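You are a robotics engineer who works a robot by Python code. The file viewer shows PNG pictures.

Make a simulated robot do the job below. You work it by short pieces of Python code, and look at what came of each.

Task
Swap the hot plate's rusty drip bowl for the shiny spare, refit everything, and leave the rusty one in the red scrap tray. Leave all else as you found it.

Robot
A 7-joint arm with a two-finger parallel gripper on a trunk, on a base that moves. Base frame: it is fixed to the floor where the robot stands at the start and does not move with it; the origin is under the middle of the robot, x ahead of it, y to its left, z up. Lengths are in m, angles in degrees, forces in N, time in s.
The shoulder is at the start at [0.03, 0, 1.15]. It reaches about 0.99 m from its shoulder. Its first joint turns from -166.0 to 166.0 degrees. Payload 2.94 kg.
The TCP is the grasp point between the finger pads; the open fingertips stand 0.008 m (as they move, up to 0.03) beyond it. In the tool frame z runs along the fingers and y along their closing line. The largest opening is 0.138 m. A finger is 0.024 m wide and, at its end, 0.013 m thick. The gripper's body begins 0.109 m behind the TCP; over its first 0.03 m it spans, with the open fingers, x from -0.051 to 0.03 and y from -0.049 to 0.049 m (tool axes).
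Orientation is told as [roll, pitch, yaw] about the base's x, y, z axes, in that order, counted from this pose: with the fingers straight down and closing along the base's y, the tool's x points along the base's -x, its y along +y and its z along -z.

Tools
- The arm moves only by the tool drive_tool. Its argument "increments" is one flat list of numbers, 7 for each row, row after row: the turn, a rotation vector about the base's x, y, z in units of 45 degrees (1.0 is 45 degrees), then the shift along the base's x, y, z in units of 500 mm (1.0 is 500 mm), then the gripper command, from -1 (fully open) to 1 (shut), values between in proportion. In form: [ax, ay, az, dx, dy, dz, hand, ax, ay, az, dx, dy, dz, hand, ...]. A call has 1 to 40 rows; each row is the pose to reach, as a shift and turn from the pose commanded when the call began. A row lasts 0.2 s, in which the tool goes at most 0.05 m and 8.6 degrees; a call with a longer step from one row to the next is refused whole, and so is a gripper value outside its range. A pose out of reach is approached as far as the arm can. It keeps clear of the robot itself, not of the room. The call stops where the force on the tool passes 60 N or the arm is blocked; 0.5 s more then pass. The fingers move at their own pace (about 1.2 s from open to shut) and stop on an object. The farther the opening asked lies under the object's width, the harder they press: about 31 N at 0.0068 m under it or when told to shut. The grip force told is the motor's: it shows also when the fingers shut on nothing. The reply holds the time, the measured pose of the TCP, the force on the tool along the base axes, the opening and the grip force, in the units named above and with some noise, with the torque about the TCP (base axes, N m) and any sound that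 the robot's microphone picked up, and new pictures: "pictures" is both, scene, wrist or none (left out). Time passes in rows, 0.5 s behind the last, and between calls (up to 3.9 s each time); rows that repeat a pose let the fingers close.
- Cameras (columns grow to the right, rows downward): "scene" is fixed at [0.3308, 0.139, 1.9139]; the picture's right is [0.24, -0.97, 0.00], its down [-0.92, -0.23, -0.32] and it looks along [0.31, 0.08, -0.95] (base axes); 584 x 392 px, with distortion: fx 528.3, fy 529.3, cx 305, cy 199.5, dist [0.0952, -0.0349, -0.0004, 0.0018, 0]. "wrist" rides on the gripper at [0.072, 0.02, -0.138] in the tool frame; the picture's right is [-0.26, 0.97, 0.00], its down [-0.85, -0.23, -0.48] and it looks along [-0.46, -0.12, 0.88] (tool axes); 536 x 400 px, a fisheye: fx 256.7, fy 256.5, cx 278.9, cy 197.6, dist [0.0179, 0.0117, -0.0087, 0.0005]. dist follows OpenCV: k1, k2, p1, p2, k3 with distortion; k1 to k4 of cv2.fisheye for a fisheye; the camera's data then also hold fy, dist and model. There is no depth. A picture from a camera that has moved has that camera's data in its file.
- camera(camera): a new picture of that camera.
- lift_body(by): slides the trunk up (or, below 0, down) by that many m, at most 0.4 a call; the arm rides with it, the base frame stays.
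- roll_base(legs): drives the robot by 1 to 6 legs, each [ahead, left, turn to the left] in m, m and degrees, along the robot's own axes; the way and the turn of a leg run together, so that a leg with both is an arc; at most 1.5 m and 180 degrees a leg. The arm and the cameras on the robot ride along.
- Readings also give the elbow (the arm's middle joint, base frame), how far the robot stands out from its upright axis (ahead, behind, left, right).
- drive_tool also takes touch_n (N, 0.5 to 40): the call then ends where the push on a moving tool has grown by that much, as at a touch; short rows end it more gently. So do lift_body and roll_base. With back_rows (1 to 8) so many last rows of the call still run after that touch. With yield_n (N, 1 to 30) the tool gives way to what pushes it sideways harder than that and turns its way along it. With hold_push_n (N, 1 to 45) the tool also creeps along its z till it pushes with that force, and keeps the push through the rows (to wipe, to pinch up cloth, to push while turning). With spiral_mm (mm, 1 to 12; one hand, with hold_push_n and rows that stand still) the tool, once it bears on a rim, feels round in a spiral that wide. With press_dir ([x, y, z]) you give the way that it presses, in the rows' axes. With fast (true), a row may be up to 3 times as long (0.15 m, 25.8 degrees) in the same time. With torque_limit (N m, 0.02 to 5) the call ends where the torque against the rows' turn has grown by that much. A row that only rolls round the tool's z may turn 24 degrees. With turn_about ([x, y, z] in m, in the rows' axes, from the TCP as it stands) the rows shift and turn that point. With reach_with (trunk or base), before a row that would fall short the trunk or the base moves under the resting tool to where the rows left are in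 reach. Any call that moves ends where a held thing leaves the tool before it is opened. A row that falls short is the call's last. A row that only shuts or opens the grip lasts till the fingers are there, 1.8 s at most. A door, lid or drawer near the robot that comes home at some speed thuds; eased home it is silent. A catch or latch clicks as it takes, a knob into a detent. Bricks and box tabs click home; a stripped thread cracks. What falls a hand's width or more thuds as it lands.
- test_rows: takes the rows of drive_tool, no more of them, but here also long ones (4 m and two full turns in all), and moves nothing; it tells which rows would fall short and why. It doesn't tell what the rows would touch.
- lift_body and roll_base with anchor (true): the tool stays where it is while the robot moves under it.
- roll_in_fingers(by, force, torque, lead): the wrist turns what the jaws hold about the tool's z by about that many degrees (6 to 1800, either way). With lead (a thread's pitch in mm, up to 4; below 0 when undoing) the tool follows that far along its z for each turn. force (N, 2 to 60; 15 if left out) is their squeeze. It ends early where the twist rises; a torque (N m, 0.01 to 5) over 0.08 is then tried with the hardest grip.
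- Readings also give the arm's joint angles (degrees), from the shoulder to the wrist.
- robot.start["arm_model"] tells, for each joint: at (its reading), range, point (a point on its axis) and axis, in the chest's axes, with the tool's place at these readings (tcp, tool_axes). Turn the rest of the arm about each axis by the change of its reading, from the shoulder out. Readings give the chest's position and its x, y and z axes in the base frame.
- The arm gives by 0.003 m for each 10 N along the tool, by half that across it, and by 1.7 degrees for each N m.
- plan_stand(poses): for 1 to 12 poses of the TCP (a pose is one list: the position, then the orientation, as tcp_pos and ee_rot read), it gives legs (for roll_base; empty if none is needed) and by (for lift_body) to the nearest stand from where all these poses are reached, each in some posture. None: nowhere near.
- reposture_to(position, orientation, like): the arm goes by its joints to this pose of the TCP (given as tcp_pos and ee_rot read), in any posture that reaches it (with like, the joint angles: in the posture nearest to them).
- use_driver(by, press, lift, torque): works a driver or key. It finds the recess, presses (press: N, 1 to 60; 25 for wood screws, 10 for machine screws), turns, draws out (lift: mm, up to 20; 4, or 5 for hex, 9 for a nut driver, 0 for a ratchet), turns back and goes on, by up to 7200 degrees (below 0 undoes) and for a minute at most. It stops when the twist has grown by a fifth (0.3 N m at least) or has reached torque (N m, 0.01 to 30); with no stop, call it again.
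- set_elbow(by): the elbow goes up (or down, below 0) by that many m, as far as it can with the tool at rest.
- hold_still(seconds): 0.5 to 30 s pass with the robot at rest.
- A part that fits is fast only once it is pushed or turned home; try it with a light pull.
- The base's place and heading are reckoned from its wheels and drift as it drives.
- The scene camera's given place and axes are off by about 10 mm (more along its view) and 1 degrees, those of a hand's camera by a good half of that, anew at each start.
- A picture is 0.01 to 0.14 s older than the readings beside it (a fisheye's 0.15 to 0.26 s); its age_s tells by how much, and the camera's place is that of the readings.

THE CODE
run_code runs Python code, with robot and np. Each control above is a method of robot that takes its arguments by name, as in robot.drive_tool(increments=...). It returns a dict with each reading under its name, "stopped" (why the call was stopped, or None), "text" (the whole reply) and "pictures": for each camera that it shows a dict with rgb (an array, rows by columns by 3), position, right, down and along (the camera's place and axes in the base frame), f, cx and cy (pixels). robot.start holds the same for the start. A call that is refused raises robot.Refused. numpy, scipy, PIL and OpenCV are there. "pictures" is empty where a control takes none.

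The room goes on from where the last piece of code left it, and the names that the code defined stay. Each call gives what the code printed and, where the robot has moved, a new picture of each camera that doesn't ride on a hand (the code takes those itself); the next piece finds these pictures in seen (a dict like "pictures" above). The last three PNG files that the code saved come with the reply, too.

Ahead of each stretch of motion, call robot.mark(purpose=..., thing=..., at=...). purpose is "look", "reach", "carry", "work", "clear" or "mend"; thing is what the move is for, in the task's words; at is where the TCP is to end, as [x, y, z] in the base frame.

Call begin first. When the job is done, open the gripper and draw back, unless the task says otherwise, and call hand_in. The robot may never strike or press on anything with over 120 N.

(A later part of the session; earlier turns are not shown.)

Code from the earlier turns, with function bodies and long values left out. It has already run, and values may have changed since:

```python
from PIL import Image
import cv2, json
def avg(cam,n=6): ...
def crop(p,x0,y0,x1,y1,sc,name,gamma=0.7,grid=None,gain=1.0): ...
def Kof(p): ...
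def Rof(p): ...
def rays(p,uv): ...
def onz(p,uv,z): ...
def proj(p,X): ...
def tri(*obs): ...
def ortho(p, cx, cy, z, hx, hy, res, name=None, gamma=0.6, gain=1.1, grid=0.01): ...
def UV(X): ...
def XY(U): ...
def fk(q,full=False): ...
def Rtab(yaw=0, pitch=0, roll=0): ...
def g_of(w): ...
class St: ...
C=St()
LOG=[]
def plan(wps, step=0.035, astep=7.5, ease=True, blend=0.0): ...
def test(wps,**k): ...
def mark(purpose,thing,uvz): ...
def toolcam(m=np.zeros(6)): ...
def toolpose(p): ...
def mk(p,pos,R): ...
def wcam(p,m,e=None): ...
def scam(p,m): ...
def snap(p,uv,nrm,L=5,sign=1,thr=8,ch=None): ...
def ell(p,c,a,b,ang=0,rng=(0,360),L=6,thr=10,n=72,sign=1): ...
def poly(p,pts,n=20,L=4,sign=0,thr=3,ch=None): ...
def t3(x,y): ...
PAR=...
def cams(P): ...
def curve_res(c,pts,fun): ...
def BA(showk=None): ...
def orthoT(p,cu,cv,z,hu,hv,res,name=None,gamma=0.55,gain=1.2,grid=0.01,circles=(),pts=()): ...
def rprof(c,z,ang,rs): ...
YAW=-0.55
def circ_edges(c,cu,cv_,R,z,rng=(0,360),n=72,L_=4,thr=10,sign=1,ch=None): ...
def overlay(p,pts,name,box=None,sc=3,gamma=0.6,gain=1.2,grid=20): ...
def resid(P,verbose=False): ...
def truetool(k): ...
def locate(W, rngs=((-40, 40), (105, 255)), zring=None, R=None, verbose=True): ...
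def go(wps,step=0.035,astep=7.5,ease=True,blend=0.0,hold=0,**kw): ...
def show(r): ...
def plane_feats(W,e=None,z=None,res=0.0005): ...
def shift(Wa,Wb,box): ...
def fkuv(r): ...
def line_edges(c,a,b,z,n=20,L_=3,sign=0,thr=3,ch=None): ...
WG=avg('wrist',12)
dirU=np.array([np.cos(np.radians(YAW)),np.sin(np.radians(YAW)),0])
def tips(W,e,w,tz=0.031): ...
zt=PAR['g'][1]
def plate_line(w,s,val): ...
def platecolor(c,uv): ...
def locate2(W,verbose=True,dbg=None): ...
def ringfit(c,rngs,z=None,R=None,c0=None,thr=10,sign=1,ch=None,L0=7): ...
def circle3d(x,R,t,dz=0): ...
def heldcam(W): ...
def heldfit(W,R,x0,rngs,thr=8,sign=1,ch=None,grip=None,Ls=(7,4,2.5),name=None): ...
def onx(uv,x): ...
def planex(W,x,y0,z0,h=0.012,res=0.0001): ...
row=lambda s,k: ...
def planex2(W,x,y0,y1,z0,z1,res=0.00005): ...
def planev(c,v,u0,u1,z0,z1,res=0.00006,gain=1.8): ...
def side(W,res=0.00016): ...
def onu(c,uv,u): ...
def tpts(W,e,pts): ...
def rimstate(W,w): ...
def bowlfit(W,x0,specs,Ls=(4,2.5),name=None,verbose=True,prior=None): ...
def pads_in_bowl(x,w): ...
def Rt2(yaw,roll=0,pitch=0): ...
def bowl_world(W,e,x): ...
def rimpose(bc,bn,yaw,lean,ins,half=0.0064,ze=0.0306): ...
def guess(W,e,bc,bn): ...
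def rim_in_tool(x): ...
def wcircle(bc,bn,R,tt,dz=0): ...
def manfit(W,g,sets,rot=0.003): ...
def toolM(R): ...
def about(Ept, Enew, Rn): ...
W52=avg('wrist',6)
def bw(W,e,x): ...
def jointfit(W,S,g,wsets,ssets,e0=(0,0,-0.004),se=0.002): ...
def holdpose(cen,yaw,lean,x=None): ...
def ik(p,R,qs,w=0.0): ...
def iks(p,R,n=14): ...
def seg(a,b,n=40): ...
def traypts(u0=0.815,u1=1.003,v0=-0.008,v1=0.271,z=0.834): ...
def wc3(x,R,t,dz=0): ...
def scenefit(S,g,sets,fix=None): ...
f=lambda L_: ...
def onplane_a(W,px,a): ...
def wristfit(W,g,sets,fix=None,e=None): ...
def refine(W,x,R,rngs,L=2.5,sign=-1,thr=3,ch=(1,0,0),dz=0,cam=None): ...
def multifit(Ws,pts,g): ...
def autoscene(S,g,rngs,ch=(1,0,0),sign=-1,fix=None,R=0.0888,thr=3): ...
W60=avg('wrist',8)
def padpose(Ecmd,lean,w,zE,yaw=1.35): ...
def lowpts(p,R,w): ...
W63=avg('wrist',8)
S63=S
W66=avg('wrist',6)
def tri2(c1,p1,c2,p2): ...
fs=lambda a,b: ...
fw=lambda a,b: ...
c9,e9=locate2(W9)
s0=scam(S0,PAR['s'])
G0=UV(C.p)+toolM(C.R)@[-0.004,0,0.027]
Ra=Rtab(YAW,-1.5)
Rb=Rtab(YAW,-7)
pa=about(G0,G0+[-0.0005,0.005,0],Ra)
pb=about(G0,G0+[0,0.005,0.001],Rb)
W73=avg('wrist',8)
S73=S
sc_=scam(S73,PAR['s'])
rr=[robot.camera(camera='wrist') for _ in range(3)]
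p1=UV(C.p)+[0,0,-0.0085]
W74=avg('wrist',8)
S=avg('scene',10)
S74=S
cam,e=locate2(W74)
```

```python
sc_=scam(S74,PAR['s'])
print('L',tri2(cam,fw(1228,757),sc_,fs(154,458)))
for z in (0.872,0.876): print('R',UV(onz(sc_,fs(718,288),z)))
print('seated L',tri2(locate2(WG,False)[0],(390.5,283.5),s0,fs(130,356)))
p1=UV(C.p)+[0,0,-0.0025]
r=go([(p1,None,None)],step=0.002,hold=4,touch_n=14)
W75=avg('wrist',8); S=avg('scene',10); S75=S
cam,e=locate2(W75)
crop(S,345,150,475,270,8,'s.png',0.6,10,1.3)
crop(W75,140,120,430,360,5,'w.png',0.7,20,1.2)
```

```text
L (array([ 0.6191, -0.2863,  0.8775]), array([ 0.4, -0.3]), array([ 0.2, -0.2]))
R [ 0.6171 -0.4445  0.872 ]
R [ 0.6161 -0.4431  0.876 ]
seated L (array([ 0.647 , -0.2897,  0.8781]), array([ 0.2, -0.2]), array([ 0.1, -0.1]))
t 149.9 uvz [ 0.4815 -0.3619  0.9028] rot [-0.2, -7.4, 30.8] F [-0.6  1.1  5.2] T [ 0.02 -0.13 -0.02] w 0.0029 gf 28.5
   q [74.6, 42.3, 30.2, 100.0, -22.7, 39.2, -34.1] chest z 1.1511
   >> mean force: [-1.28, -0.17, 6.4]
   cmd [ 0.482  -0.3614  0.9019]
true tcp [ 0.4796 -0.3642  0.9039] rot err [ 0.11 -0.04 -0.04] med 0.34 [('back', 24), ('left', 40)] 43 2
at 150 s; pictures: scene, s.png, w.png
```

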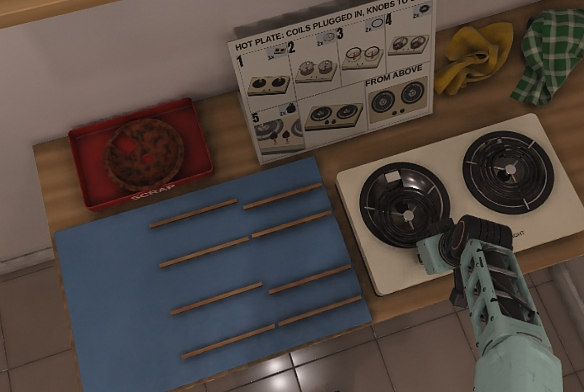

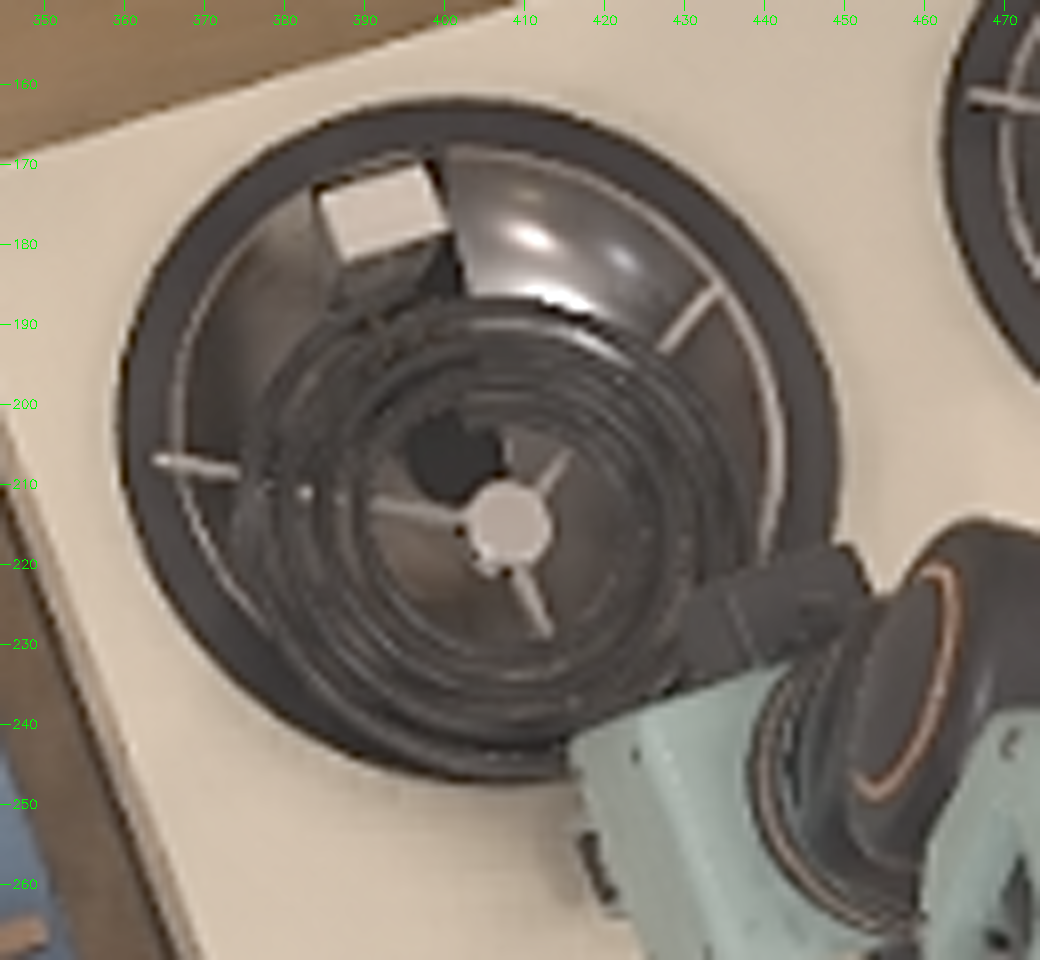

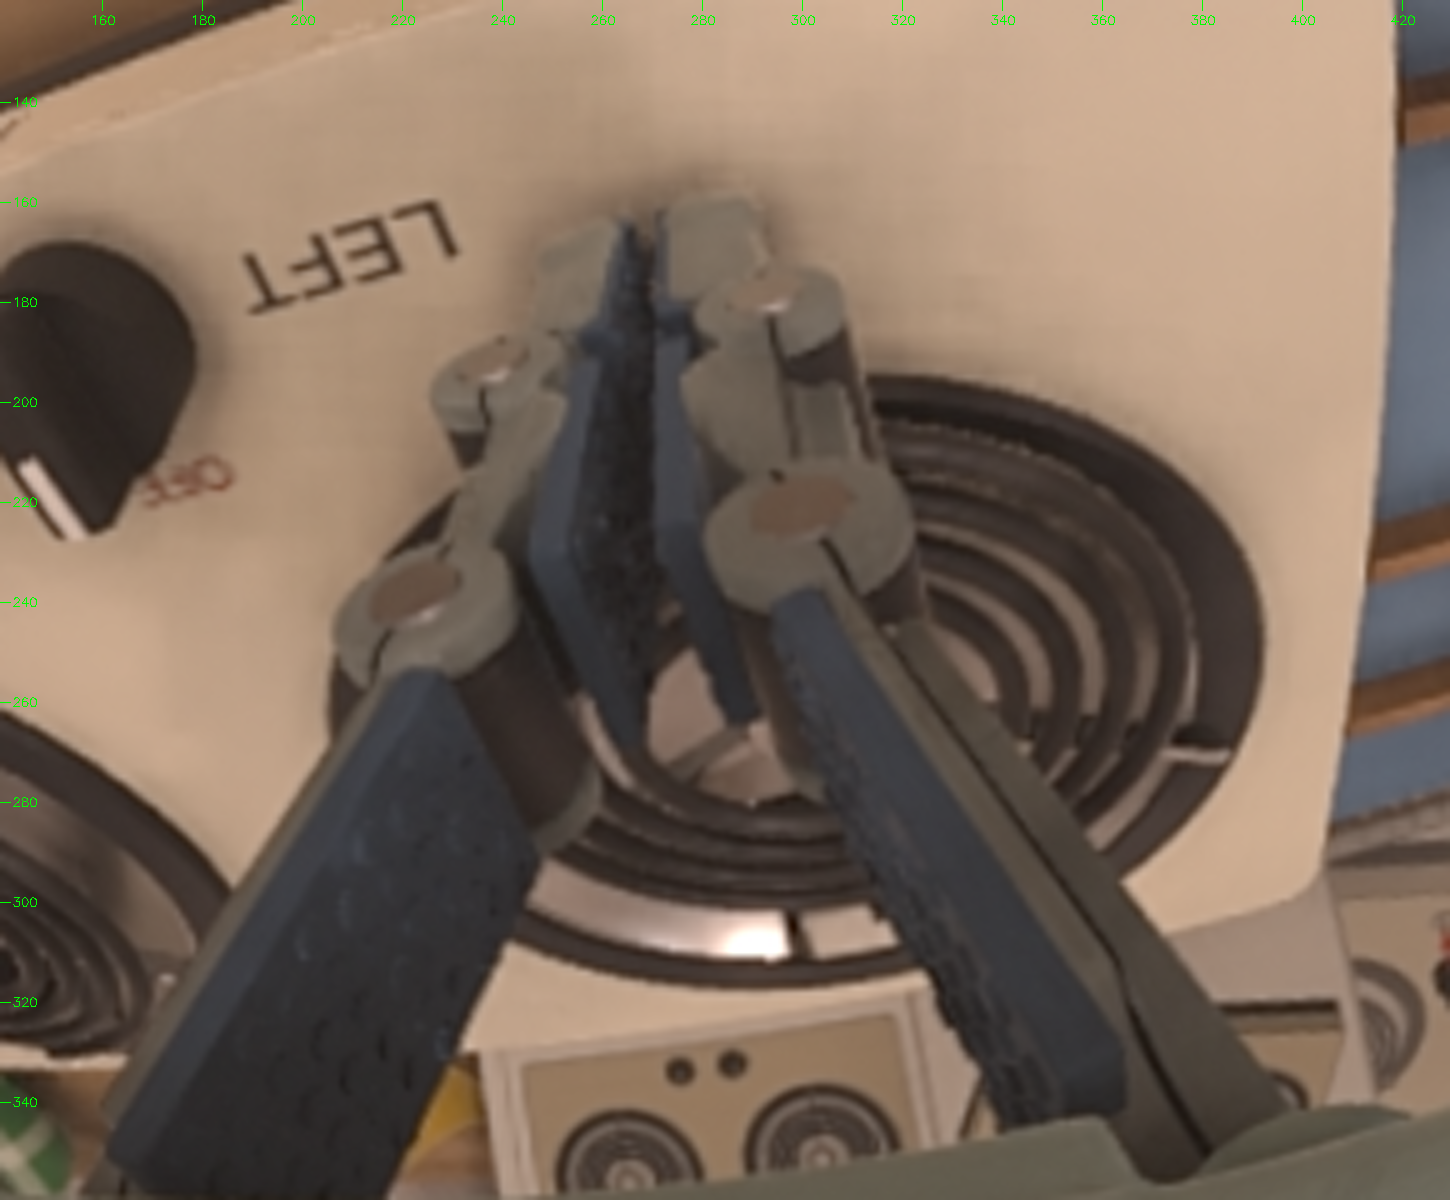

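```python
pn=np.array([0.4940,-0.3622,0.9036])
mark('mend','heating coil',pn)
r=go([(UV(C.p)+[0,0,0.003],None,None)],step=0.003,hold=1)
r=go([(None,None,g_of(0.014))],hold=1)
r=go([(pn,Rtab(YAW),None)],step=0.006,astep=3.5,hold=2)
W76=avg('wrist',8); S=avg('scene',10); S76=S
cam,e=locate2(W76)
crop(S,345,150,475,270,8,'s.png',0.6,10,1.3)
crop(W76,140,120,430,360,5,'w.png',0.7,20,1.2)
```

```text
t 150.6 uvz [ 0.4817 -0.3619  0.903 ] rot [0.0, -7.2, 30.9] F [0.5 0.5 0.4] T [-0.01  0.04  0.02] w 0.0029 gf 28.3
   q [74.4, 42.2, 30.1, 99.8, -22.7, 39.6, -34.0] chest z 1.151
   cmd [ 0.482  -0.3614  0.9049]
t 151.4 uvz [ 0.4816 -0.3619  0.903 ] rot [0.0, -7.2, 30.9] F [-0.5  0.1 -0.7] T [0.01 0.   0.01] w 0.0136 gf 0.0
   q [74.4, 42.2, 30.1, 99.8, -22.7, 39.6, -33.9] chest z 1.1511
   >> mean force: [-0.03, -0.31, -0.09]
   cmd [ 0.482  -0.3614  0.9049]
t 152.7 uvz [ 0.4937 -0.3627  0.9035] rot [0.0, -0.1, 30.8] F [ 0.1 -0.2 -0.5] T [ 0.    0.   -0.02] w 0.0136 gf 0.0
   q [67.3, 44.9, 26.7, 92.7, -24.9, 48.2, -29.8] chest z 1.1511
   >> mean force: [0.09, 0.28, 0.26]
   cmd [ 0.494  -0.3622  0.9036]
true tcp [ 0.491  -0.3644  0.9015] rot err [ 0.2  -0.03  0.04] med 0.38 [('back', 25), ('left', 40)] 43 2
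at 153 s; pictures: scene, s.png, w.png
```

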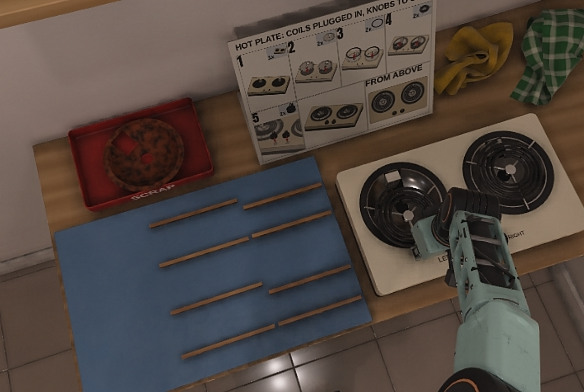

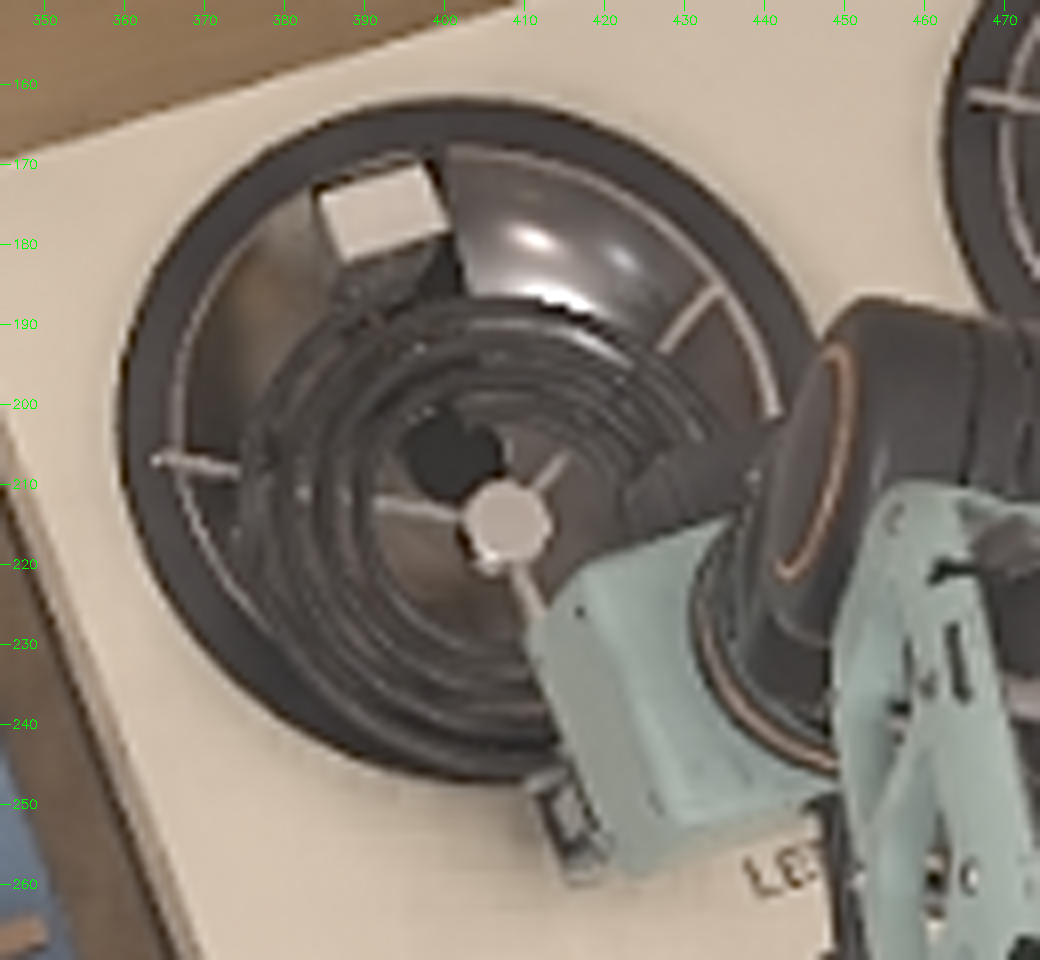

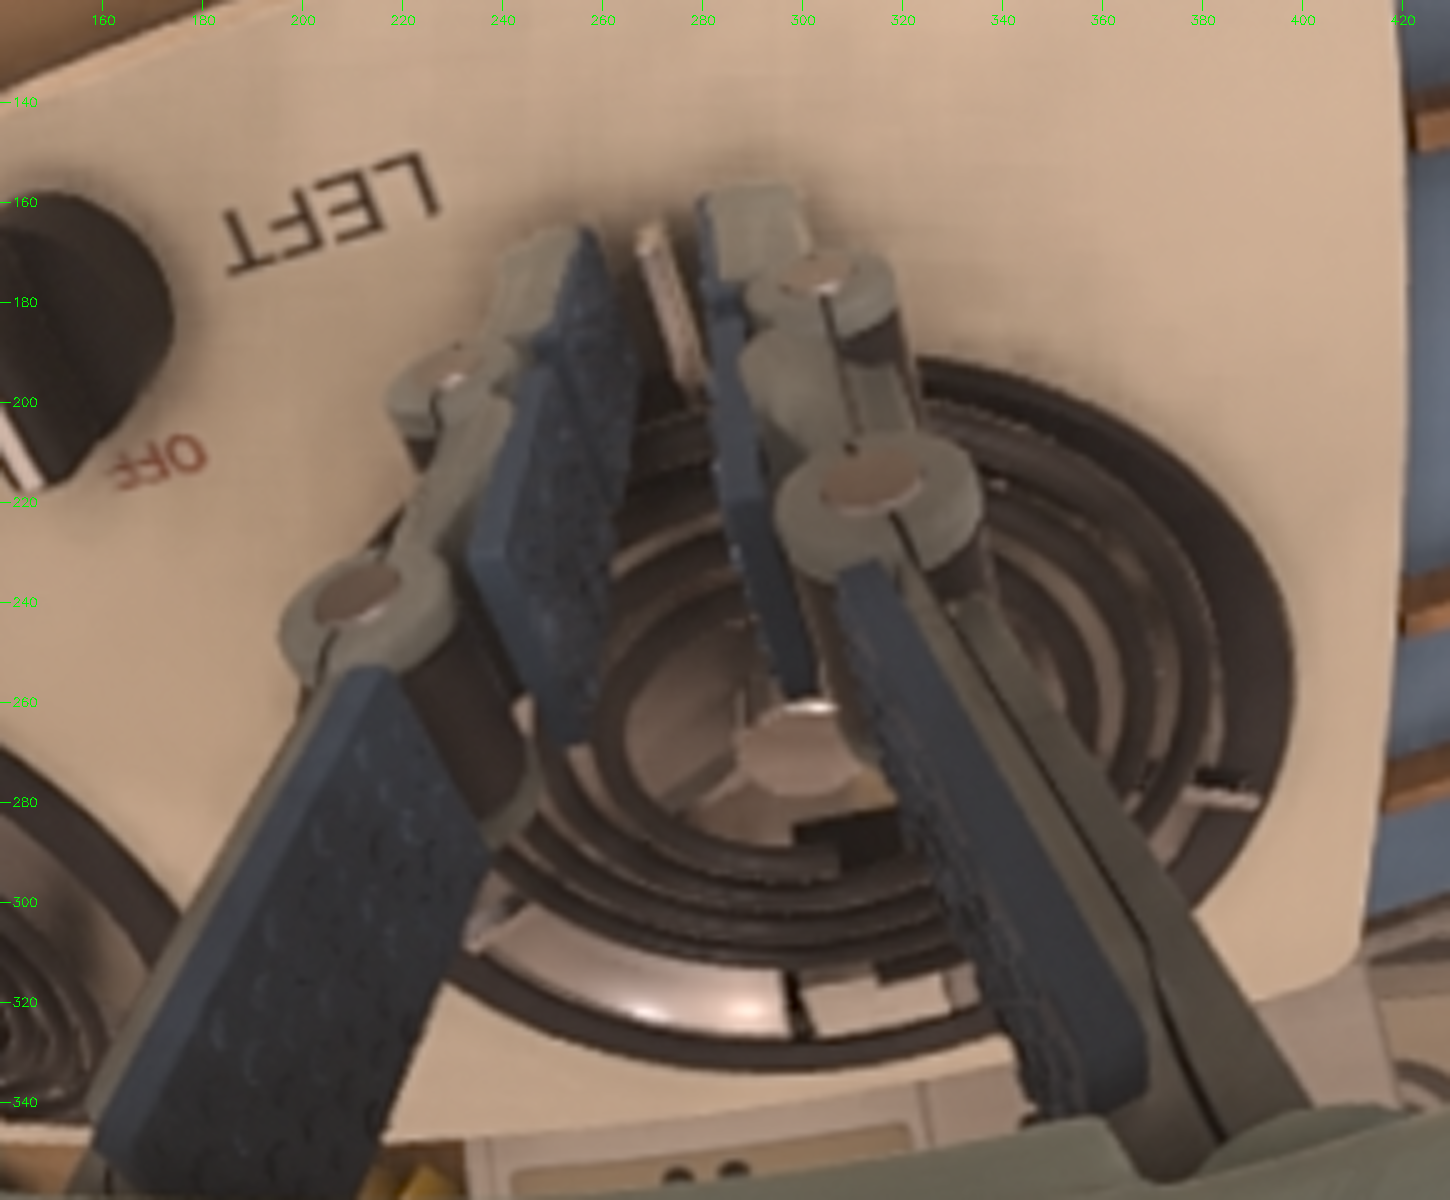

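```python
sc_=scam(S76,PAR['s'])
print('L',tri2(cam,fw(1259,801),sc_,fs(152,458)))
print('R',tri2(cam,fw(470,948),sc_,fs(718,288)))
print('hub',tri2(cam,fw(803,752),sc_,fs(509,521)))
for z in (0.878,0.879): print('front',UV(onz(cam,fw(647,243),z)),UV(onz(cam,fw(690,390),z)))
print('seated: R',tri2(c9,(234.5,311.5),s0,fs(690,186)),'\n hub',tri2(c9,(302.3,273),s0,fs(481,418)),'\n F',tri2(c9,(272.6,174),s0,fs(610,752)))
```

```text
L (array([ 0.6194, -0.2858,  0.877 ]), array([ 0.4, -0.4]), array([ 0.2, -0.2]))
R (array([ 0.616 , -0.4431,  0.8763]), array([ 0.1, -0. ]), array([ 0.1, -0. ]))
hub (array([ 0.5731, -0.3655,  0.8813]), array([-0.2,  0.1]), array([-0.1,  0. ]))
front [ 0.4819 -0.3642  0.878 ] [ 0.5044 -0.3649  0.878 ]
front [ 0.4815 -0.3641  0.879 ] [ 0.5038 -0.3647  0.879 ]
seated: R (array([ 0.6448, -0.4479,  0.8759]), array([ 0.7, -0.1]), array([ 0.3, -0. ])) 
 hub (array([ 0.6012, -0.3691,  0.8811]), array([-0.2,  0.1]), array([-0.1,  0. ])) 
 F (array([ 0.5092, -0.3677,  0.8792]), array([ 0.2, -0.3]), array([ 0.1, -0.1]))
at 153 s; pictures: none, as the robot has not moved
```

```python
r=go([(None,None,1.0)],hold=2)
W77=avg('wrist',8); cam77,e77=locate2(W77)
p0=UV(C.p)
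mark('carry','heating coil',p0+[0.008,-0.0037,0.0015])
Rc=Rtab(YAW,-0.5)
r=go([(p0+[0.001,-0.0005,0.0022],Rc,None),(p0+[0.006,-0.0037,0.002],None,None)],step=0.003,hold=3,touch_n=6)
W78=avg('wrist',8); S=avg('scene',10); S78=S
cam,e=locate2(W78)
BX={'hub':(270,262,300,286),'left':(335,205,378,250),'back':(265,288,305,308),'armL':(378,273,395,285)}
for k,b in BX.items():
    try: print(k,shift(W77,W78,b))
    except Exception as ex: print(k,'fail')
print(ringfit(scam(S,PAR['s']),[(-90,170)],z=zt+0.003,R=0.0945,L0=4))
crop(S,345,150,475,270,8,'s.png',0.6,10,1.3)
crop(W78,140,120,430,360,5,'w.png',0.7,20,1.2)
```

```text
t 153.9 uvz [ 0.4938 -0.3626  0.9034] rot [0.0, -0.2, 30.8] F [ 0.8 -0.1  1.2] T [-0.02 -0.03  0.03] w 0.0026 gf 28.4
   q [67.3, 44.9, 26.7, 92.8, -24.9, 48.1, -29.9] chest z 1.1511
   >> mean force: [0.1, 0.26, -0.24]
   cmd [ 0.494  -0.3622  0.9036]
true tcp [ 0.4912 -0.3651  0.9022] rot err [ 0.15 -0.01  0.04] med 0.32 [('back', 24), ('left', 40)] 45 2
t 155.7 uvz [ 0.4993 -0.3658  0.9039] rot [-0.1, -0.2, 31.1] F [ 0.   0.8 -1.5] T [0.06 0.19 0.17] w 0.003 gf 28.4
   q [66.7, 45.6, 26.6, 91.2, -24.8, 49.1, -30.1] chest z 1.1511
   >> mean force: [-0.67, 1.0, -0.88]
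   cmd [ 0.5    -0.3659  0.9056]
true tcp [ 0.4977 -0.3677  0.9031] rot err [ 0.05 -0.11 -0.14] med 0.37 [('back', 26), ('left', 40)] 46 2
hub [ 0.29 -0.21]
left [ -4.43 -10.64]
back [-0.74 -0.05]
armL [-0.89 -0.39]
(array([ 0.6015, -0.3711,  0.0948]), 86, 0.2)
at 156 s; pictures: scene, s.png, w.png
```

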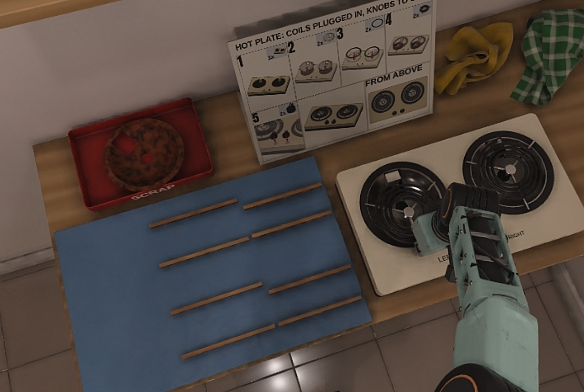

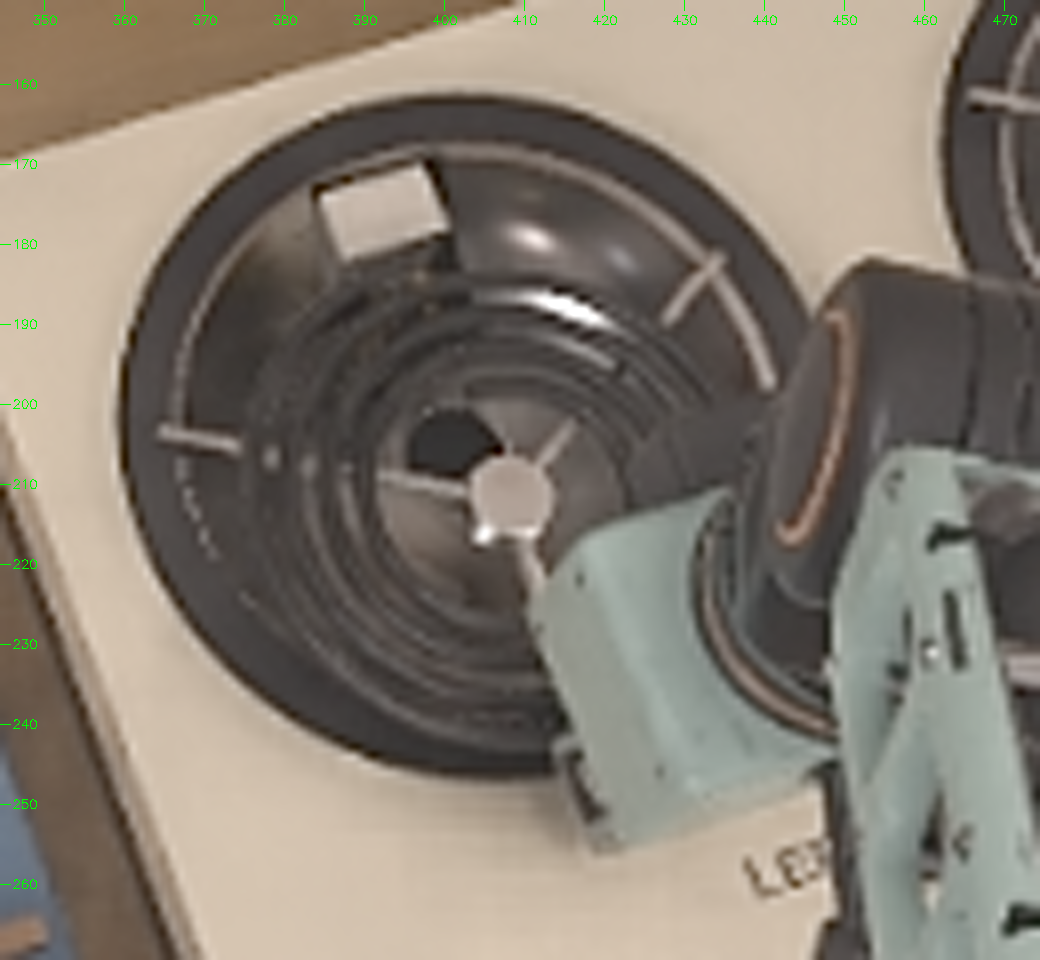

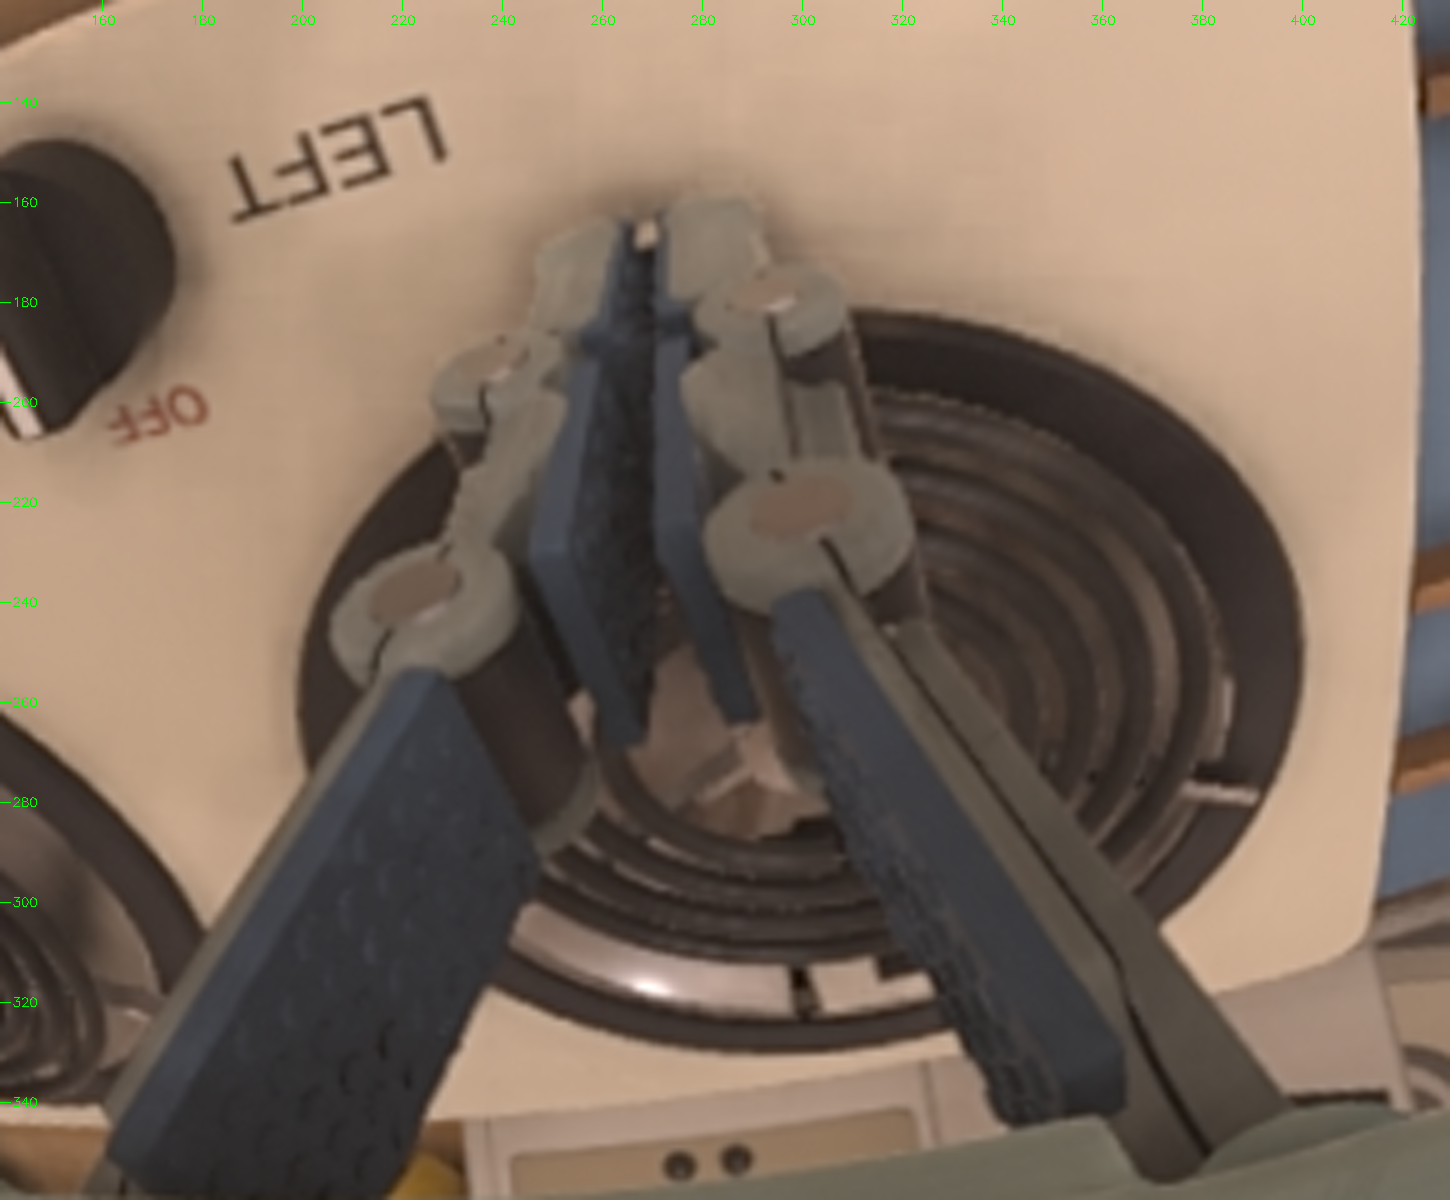

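```python
G0=UV(C.p)+toolM(C.R)@[0,0,0.027]
Rc=Rtab(YAW,-1.5,-0.4)
r=go([(about(G0,G0+[0,0,0.0005],Rc),Rc,None)],step=0.003,astep=0.6,hold=4)
W79=avg('wrist',8); S=avg('scene',10); S79=S
cam,e=locate2(W79)
for k in ('back','armL'): print(k,shift(W77,W79,BX[k]))
print(ringfit(scam(S,PAR['s']),[(-90,170)],z=zt+0.003,R=0.0945,L0=4))
crop(S,345,150,475,270,8,'s.png',0.6,10,1.3)
crop(W79,140,120,430,360,5,'w.png',0.7,20,1.2)
```

```text
t 157.2 uvz [ 0.5003 -0.367   0.9054] rot [-0.4, -1.1, 30.8] F [-0.1  0.1 -1.5] T [-0.01  0.15  0.  ] w 0.0024 gf 27.5
   q [67.2, 45.0, 26.7, 92.3, -24.7, 47.6, -29.9] chest z 1.1511
   >> mean force: [-0.59, 0.08, -1.88]
   cmd [ 0.4995 -0.3657  0.9061]
true tcp [ 0.4971 -0.3682  0.9041] rot err [ 0.1  -0.01  0.02] med 0.4 [('back', 25), ('left', 40)] 45 2
back [-0.89 -0.01]
armL [-1.47 -0.46]
(array([ 0.6015, -0.3707,  0.0948]), 86, 0.2)
at 157 s; pictures: scene, s.png, w.png
```

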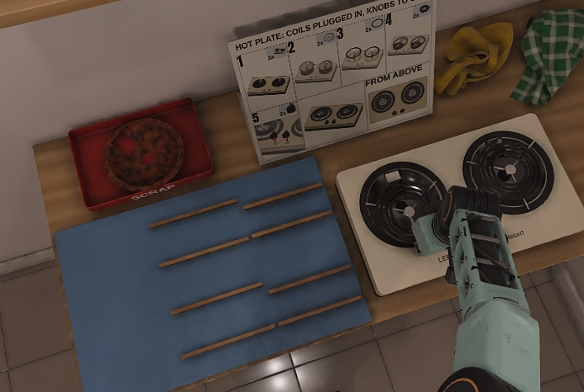

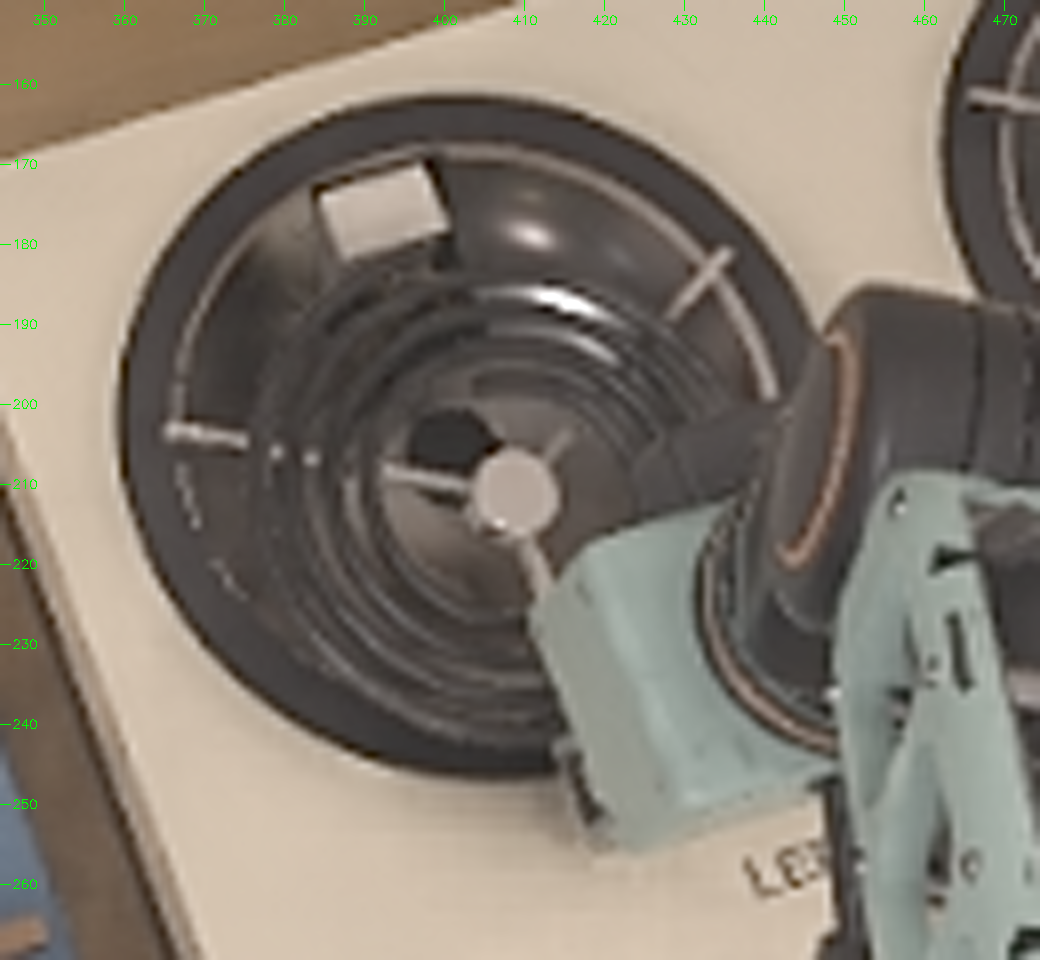

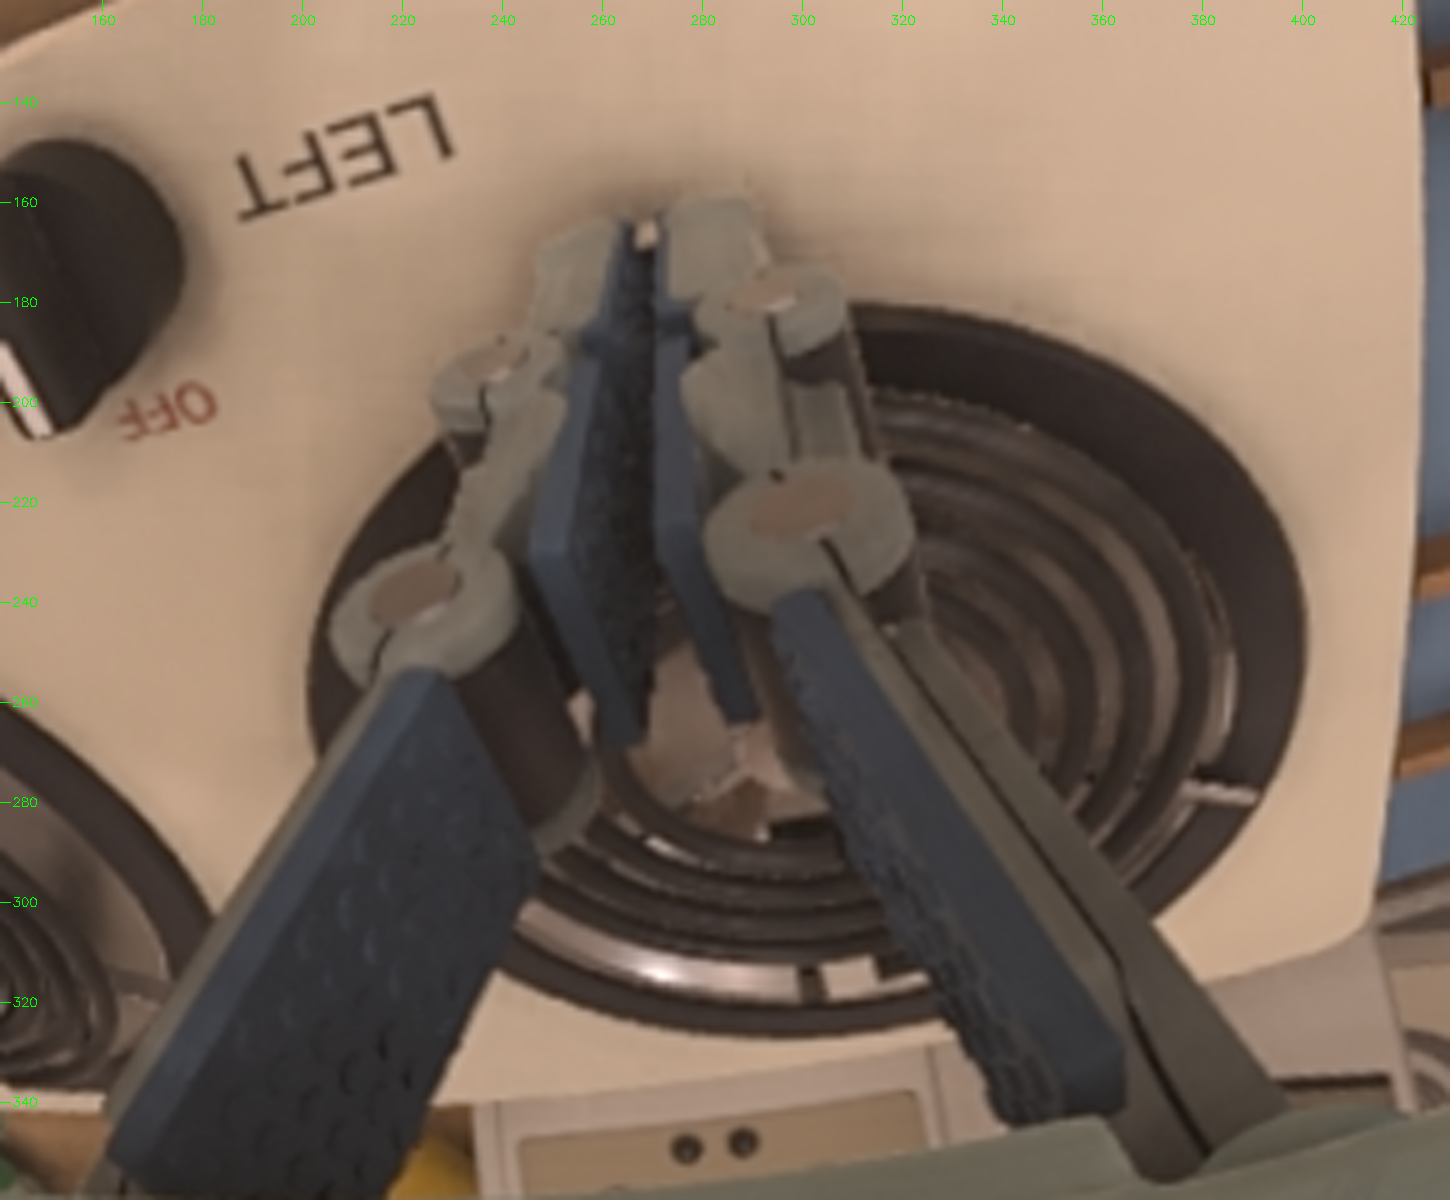

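```python
sc_=scam(S79,PAR['s'])
Lq=tri2(cam,fw(1257,799),sc_,fs(165,429)); print('L',Lq)
for z in (0.877,0.879,0.881): print('R',UV(onz(sc_,fs(731,251),z)),'hub',UV(onz(sc_,fs(516,491),z+0.004)))
print('S0',UV(onz(s0,fs(690,186),0.878)),UV(onz(s0,fs(130,356),0.878)))
def brass(W,box,sc):
    x0,y0,x1,y1=box; a=W['rgb'][y0:y1,x0:x1].astype(np.float32); a=a/np.median(a.reshape(-1,3),0)*60; m=a.mean(2,keepdims=True); a=m+(a-m)*4
    return (np.clip(cv2.resize(a,None,fx=sc,fy=sc,interpolation=cv2.INTER_CUBIC)/255,0,1)**0.6*255).astype(np.uint8)
a=orthoT(scam(S63,PAR['s']),0.735,-0.136,0.812,0.04,0.04,0.000125,None,gamma=0.6,gain=2.2,grid=0.01)
b=orthoT(locate2(W63,False)[0],0.735,-0.136,0.812,0.04,0.04,0.000125,None,gamma=0.6,gain=2.2,grid=0.01)
c_=orthoT(scam(S76,PAR['s']),0.635,-0.368,0.864,0.04,0.04,0.000125,None,gamma=0.6,gain=2.2,grid=0.01)
d_=orthoT(sc_,0.635,-0.368,0.864,0.04,0.04,0.000125,None,gamma=0.6,gain=2.2,grid=0.01)
Image.fromarray(np.vstack([np.hstack([a,b]),np.hstack([c_,d_])])).save('s.png')
crop(W66,70,300,135,350,14,'w.png',0.7,10,1.2)
crop(W60,295,155,345,215,14,'w2.png',0.6,10,1.5)
```

```text
L (array([ 0.6245, -0.2907,  0.8815]), array([ 0.3, -0.3]), array([ 0.1, -0.1]))
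R [ 0.6244 -0.4499  0.877 ] hub [ 0.5801 -0.3705  0.881 ]
R [ 0.6239 -0.4492  0.879 ] hub [ 0.5797 -0.3699  0.883 ]
R [ 0.6234 -0.4484  0.881 ] hub [ 0.5793 -0.3693  0.885 ]
S0 [ 0.6444 -0.4464  0.878 ] [ 0.6469 -0.2895  0.878 ]
Traceback (most recent call last):
  File "code126", line 12, in <module>
    Image.fromarray(np.vstack([np.hstack([a,b]),np.hstack([c_,d_])])).save('s.png')
                    ~~~~~~~~~^^^^^^^^^^^^^^^^^^^^^^^^^^^^^^^^^^^^^^^
ValueError: all the input array dimensions except for the concatenation axis must match exactly, but along dimension 1, the array at index 0 has size 1282 and the array at index 1 has size 1280
at 157 s; pictures: none, as the robot has not moved
```

```python
Image.fromarray(np.vstack([np.hstack([a[:640,:640],b[:640,:640]]),np.hstack([c_[:640,:640],d_[:640,:640]])])).save('s.png')
crop(W66,70,300,135,350,14,'w.png',0.7,10,1.2)
crop(W60,295,155,345,215,14,'w2.png',0.6,10,1.5)
```

```text
at 157 s; pictures: s.png, w.png, w2.png
```

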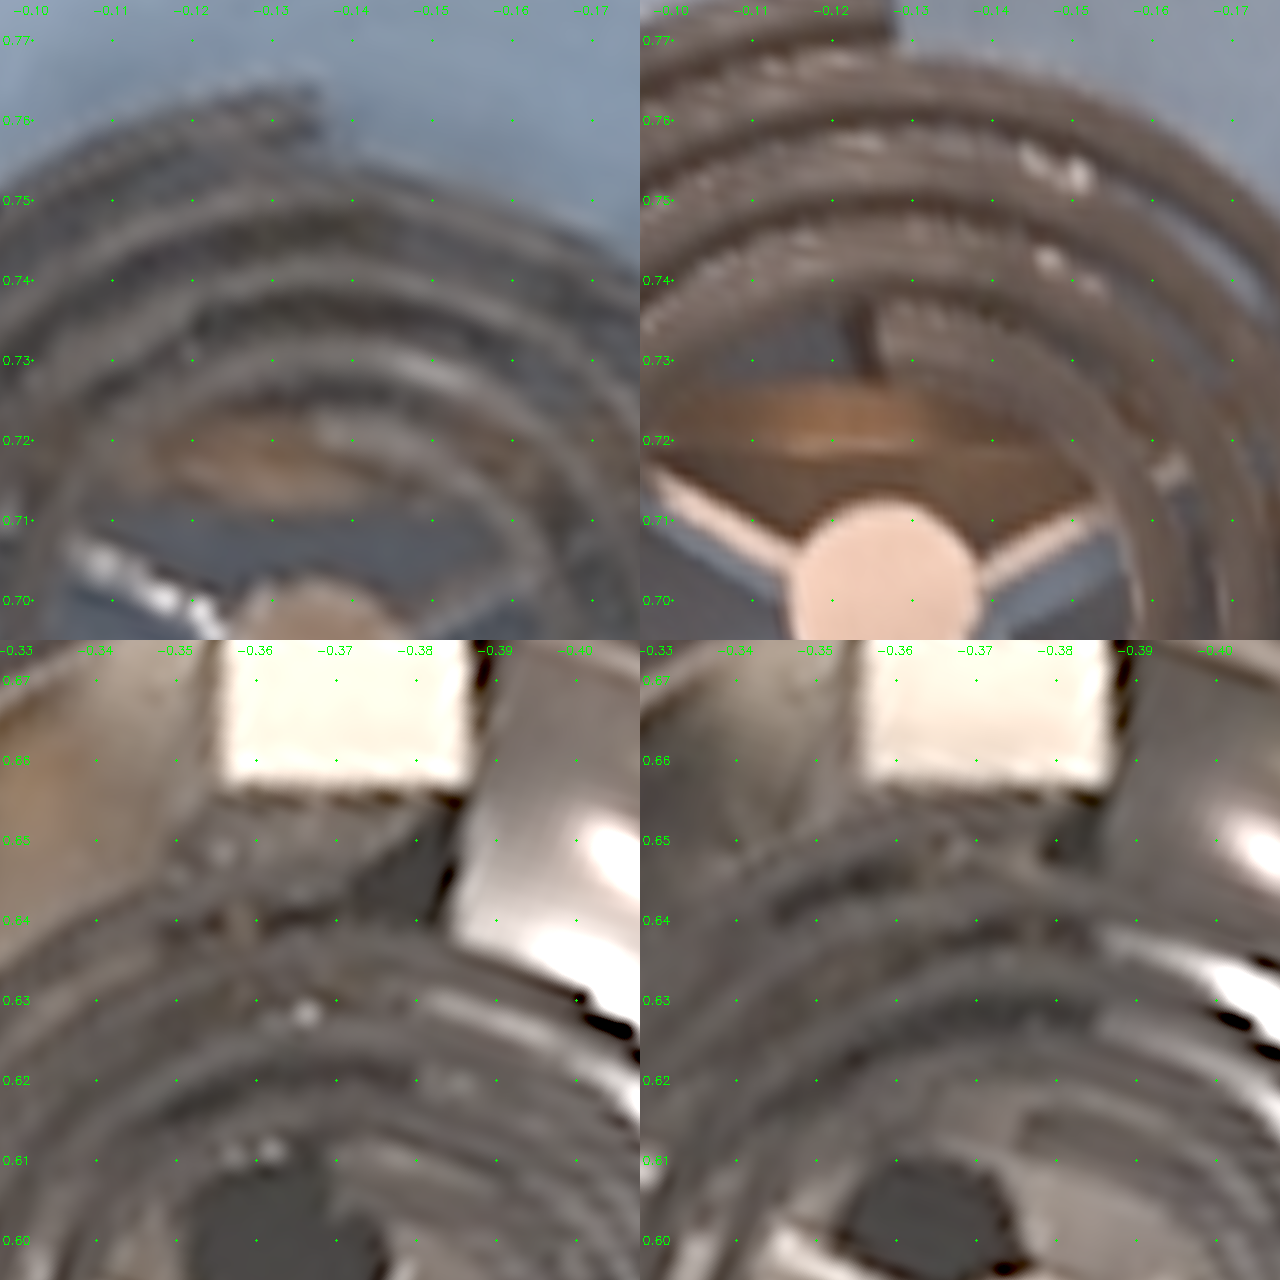

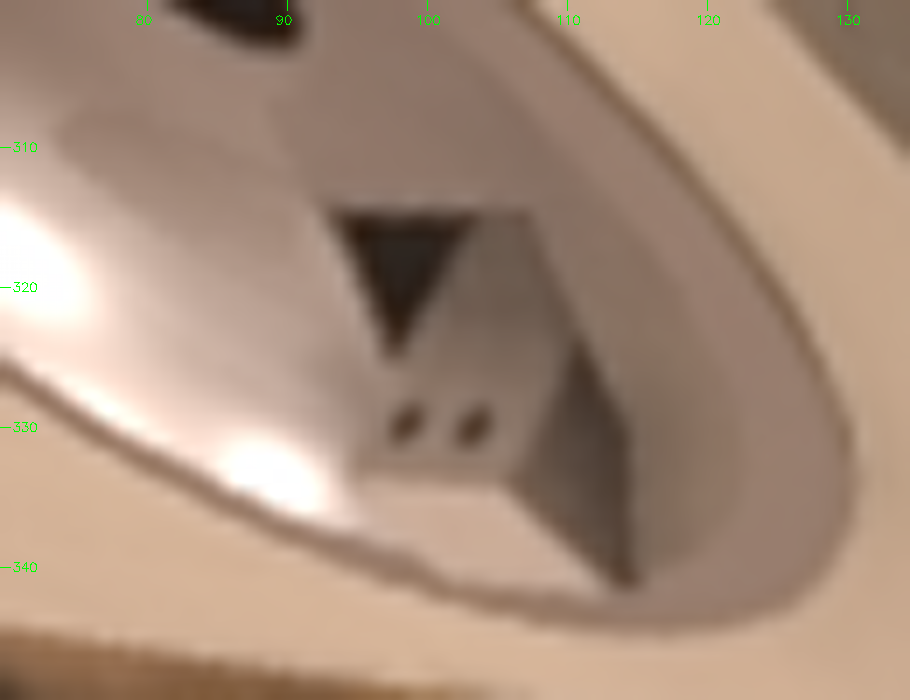

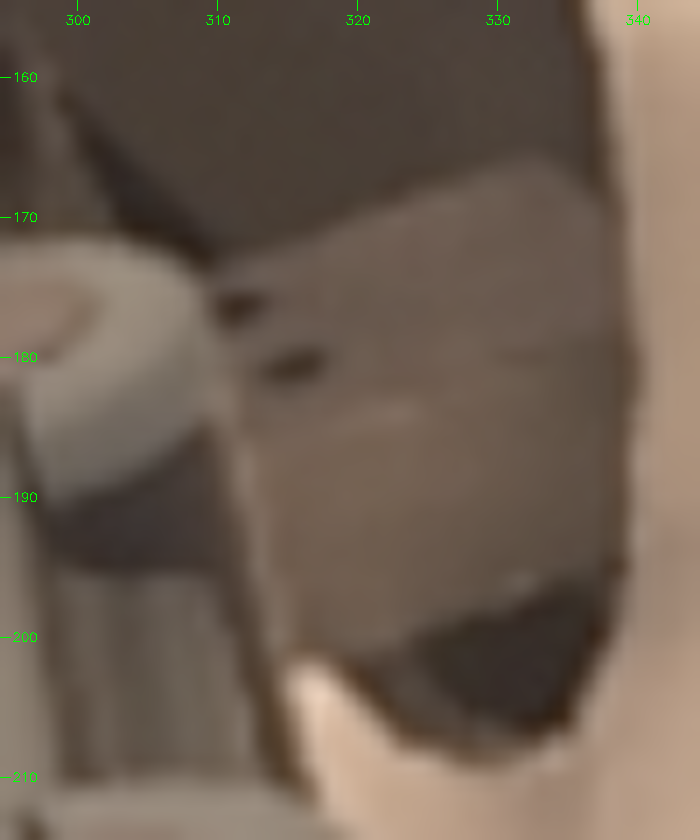

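```python
G0=UV(C.p)+toolM(C.R)@[0,0,0.027]
Rc=Rtab(YAW+0.2,-0.5,-0.1)
pa=about(G0,G0+[0.0025,0.0004,-0.0003],Rtab(YAW+0.1,-1.3,-0.3)); pb=about(G0,G0+[0.0035,0.0007,-0.0016],Rc)
mark('work','heating coil',pb+0.019*dirU)
r=go([(pa,Rtab(YAW+0.1,-1.3,-0.3),None),(pb,Rc,None)],step=0.002,astep=0.6,hold=3,touch_n=5)
W80=avg('wrist',8); S=avg('scene',10); S80=S
cam,e=locate2(W80)
def track(Wa,Wb,px,h=6):
    x,y=int(round(px[0])),int(round(px[1])); return np.array(px)+shift(Wa,Wb,(x-h,y-h,x+h+1,y+h+1))
for k in ('back','armL'): print(k,shift(W79,W80,BX[k]))
crop(S,345,150,475,270,8,'s.png',0.6,10,1.3)
crop(W80,140,120,430,360,5,'w.png',0.7,20,1.2)
orthoT(scam(S,PAR['s']),0.645,-0.368,0.864,0.04,0.04,0.000125,'s2.png',gamma=0.6,gain=2.2,grid=0.01)
```

```text
t 158.8 uvz [ 0.5039 -0.3664  0.9055] rot [-0.2, -0.5, 30.8] F [-1.6  1.2 -0.2] T [ 0.01 -0.02  0.05] w 0.0024 gf 27.8
   q [66.2, 45.7, 26.4, 91.0, -24.8, 48.7, -29.5] chest z 1.1511
   >> mean force: [-0.22, -0.09, -0.51]
   cmd [ 0.5035 -0.3652  0.9045]
true tcp [ 0.501 -0.368  0.903] rot err [ 0.17 -0.    0.05] med 0.39 [('back', 24), ('left', 40)] 46 2
back [ 0.32 -0.02]
armL [ 0.05 -0.28]
at 159 s; pictures: scene, s.png, w.png, s2.png
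```

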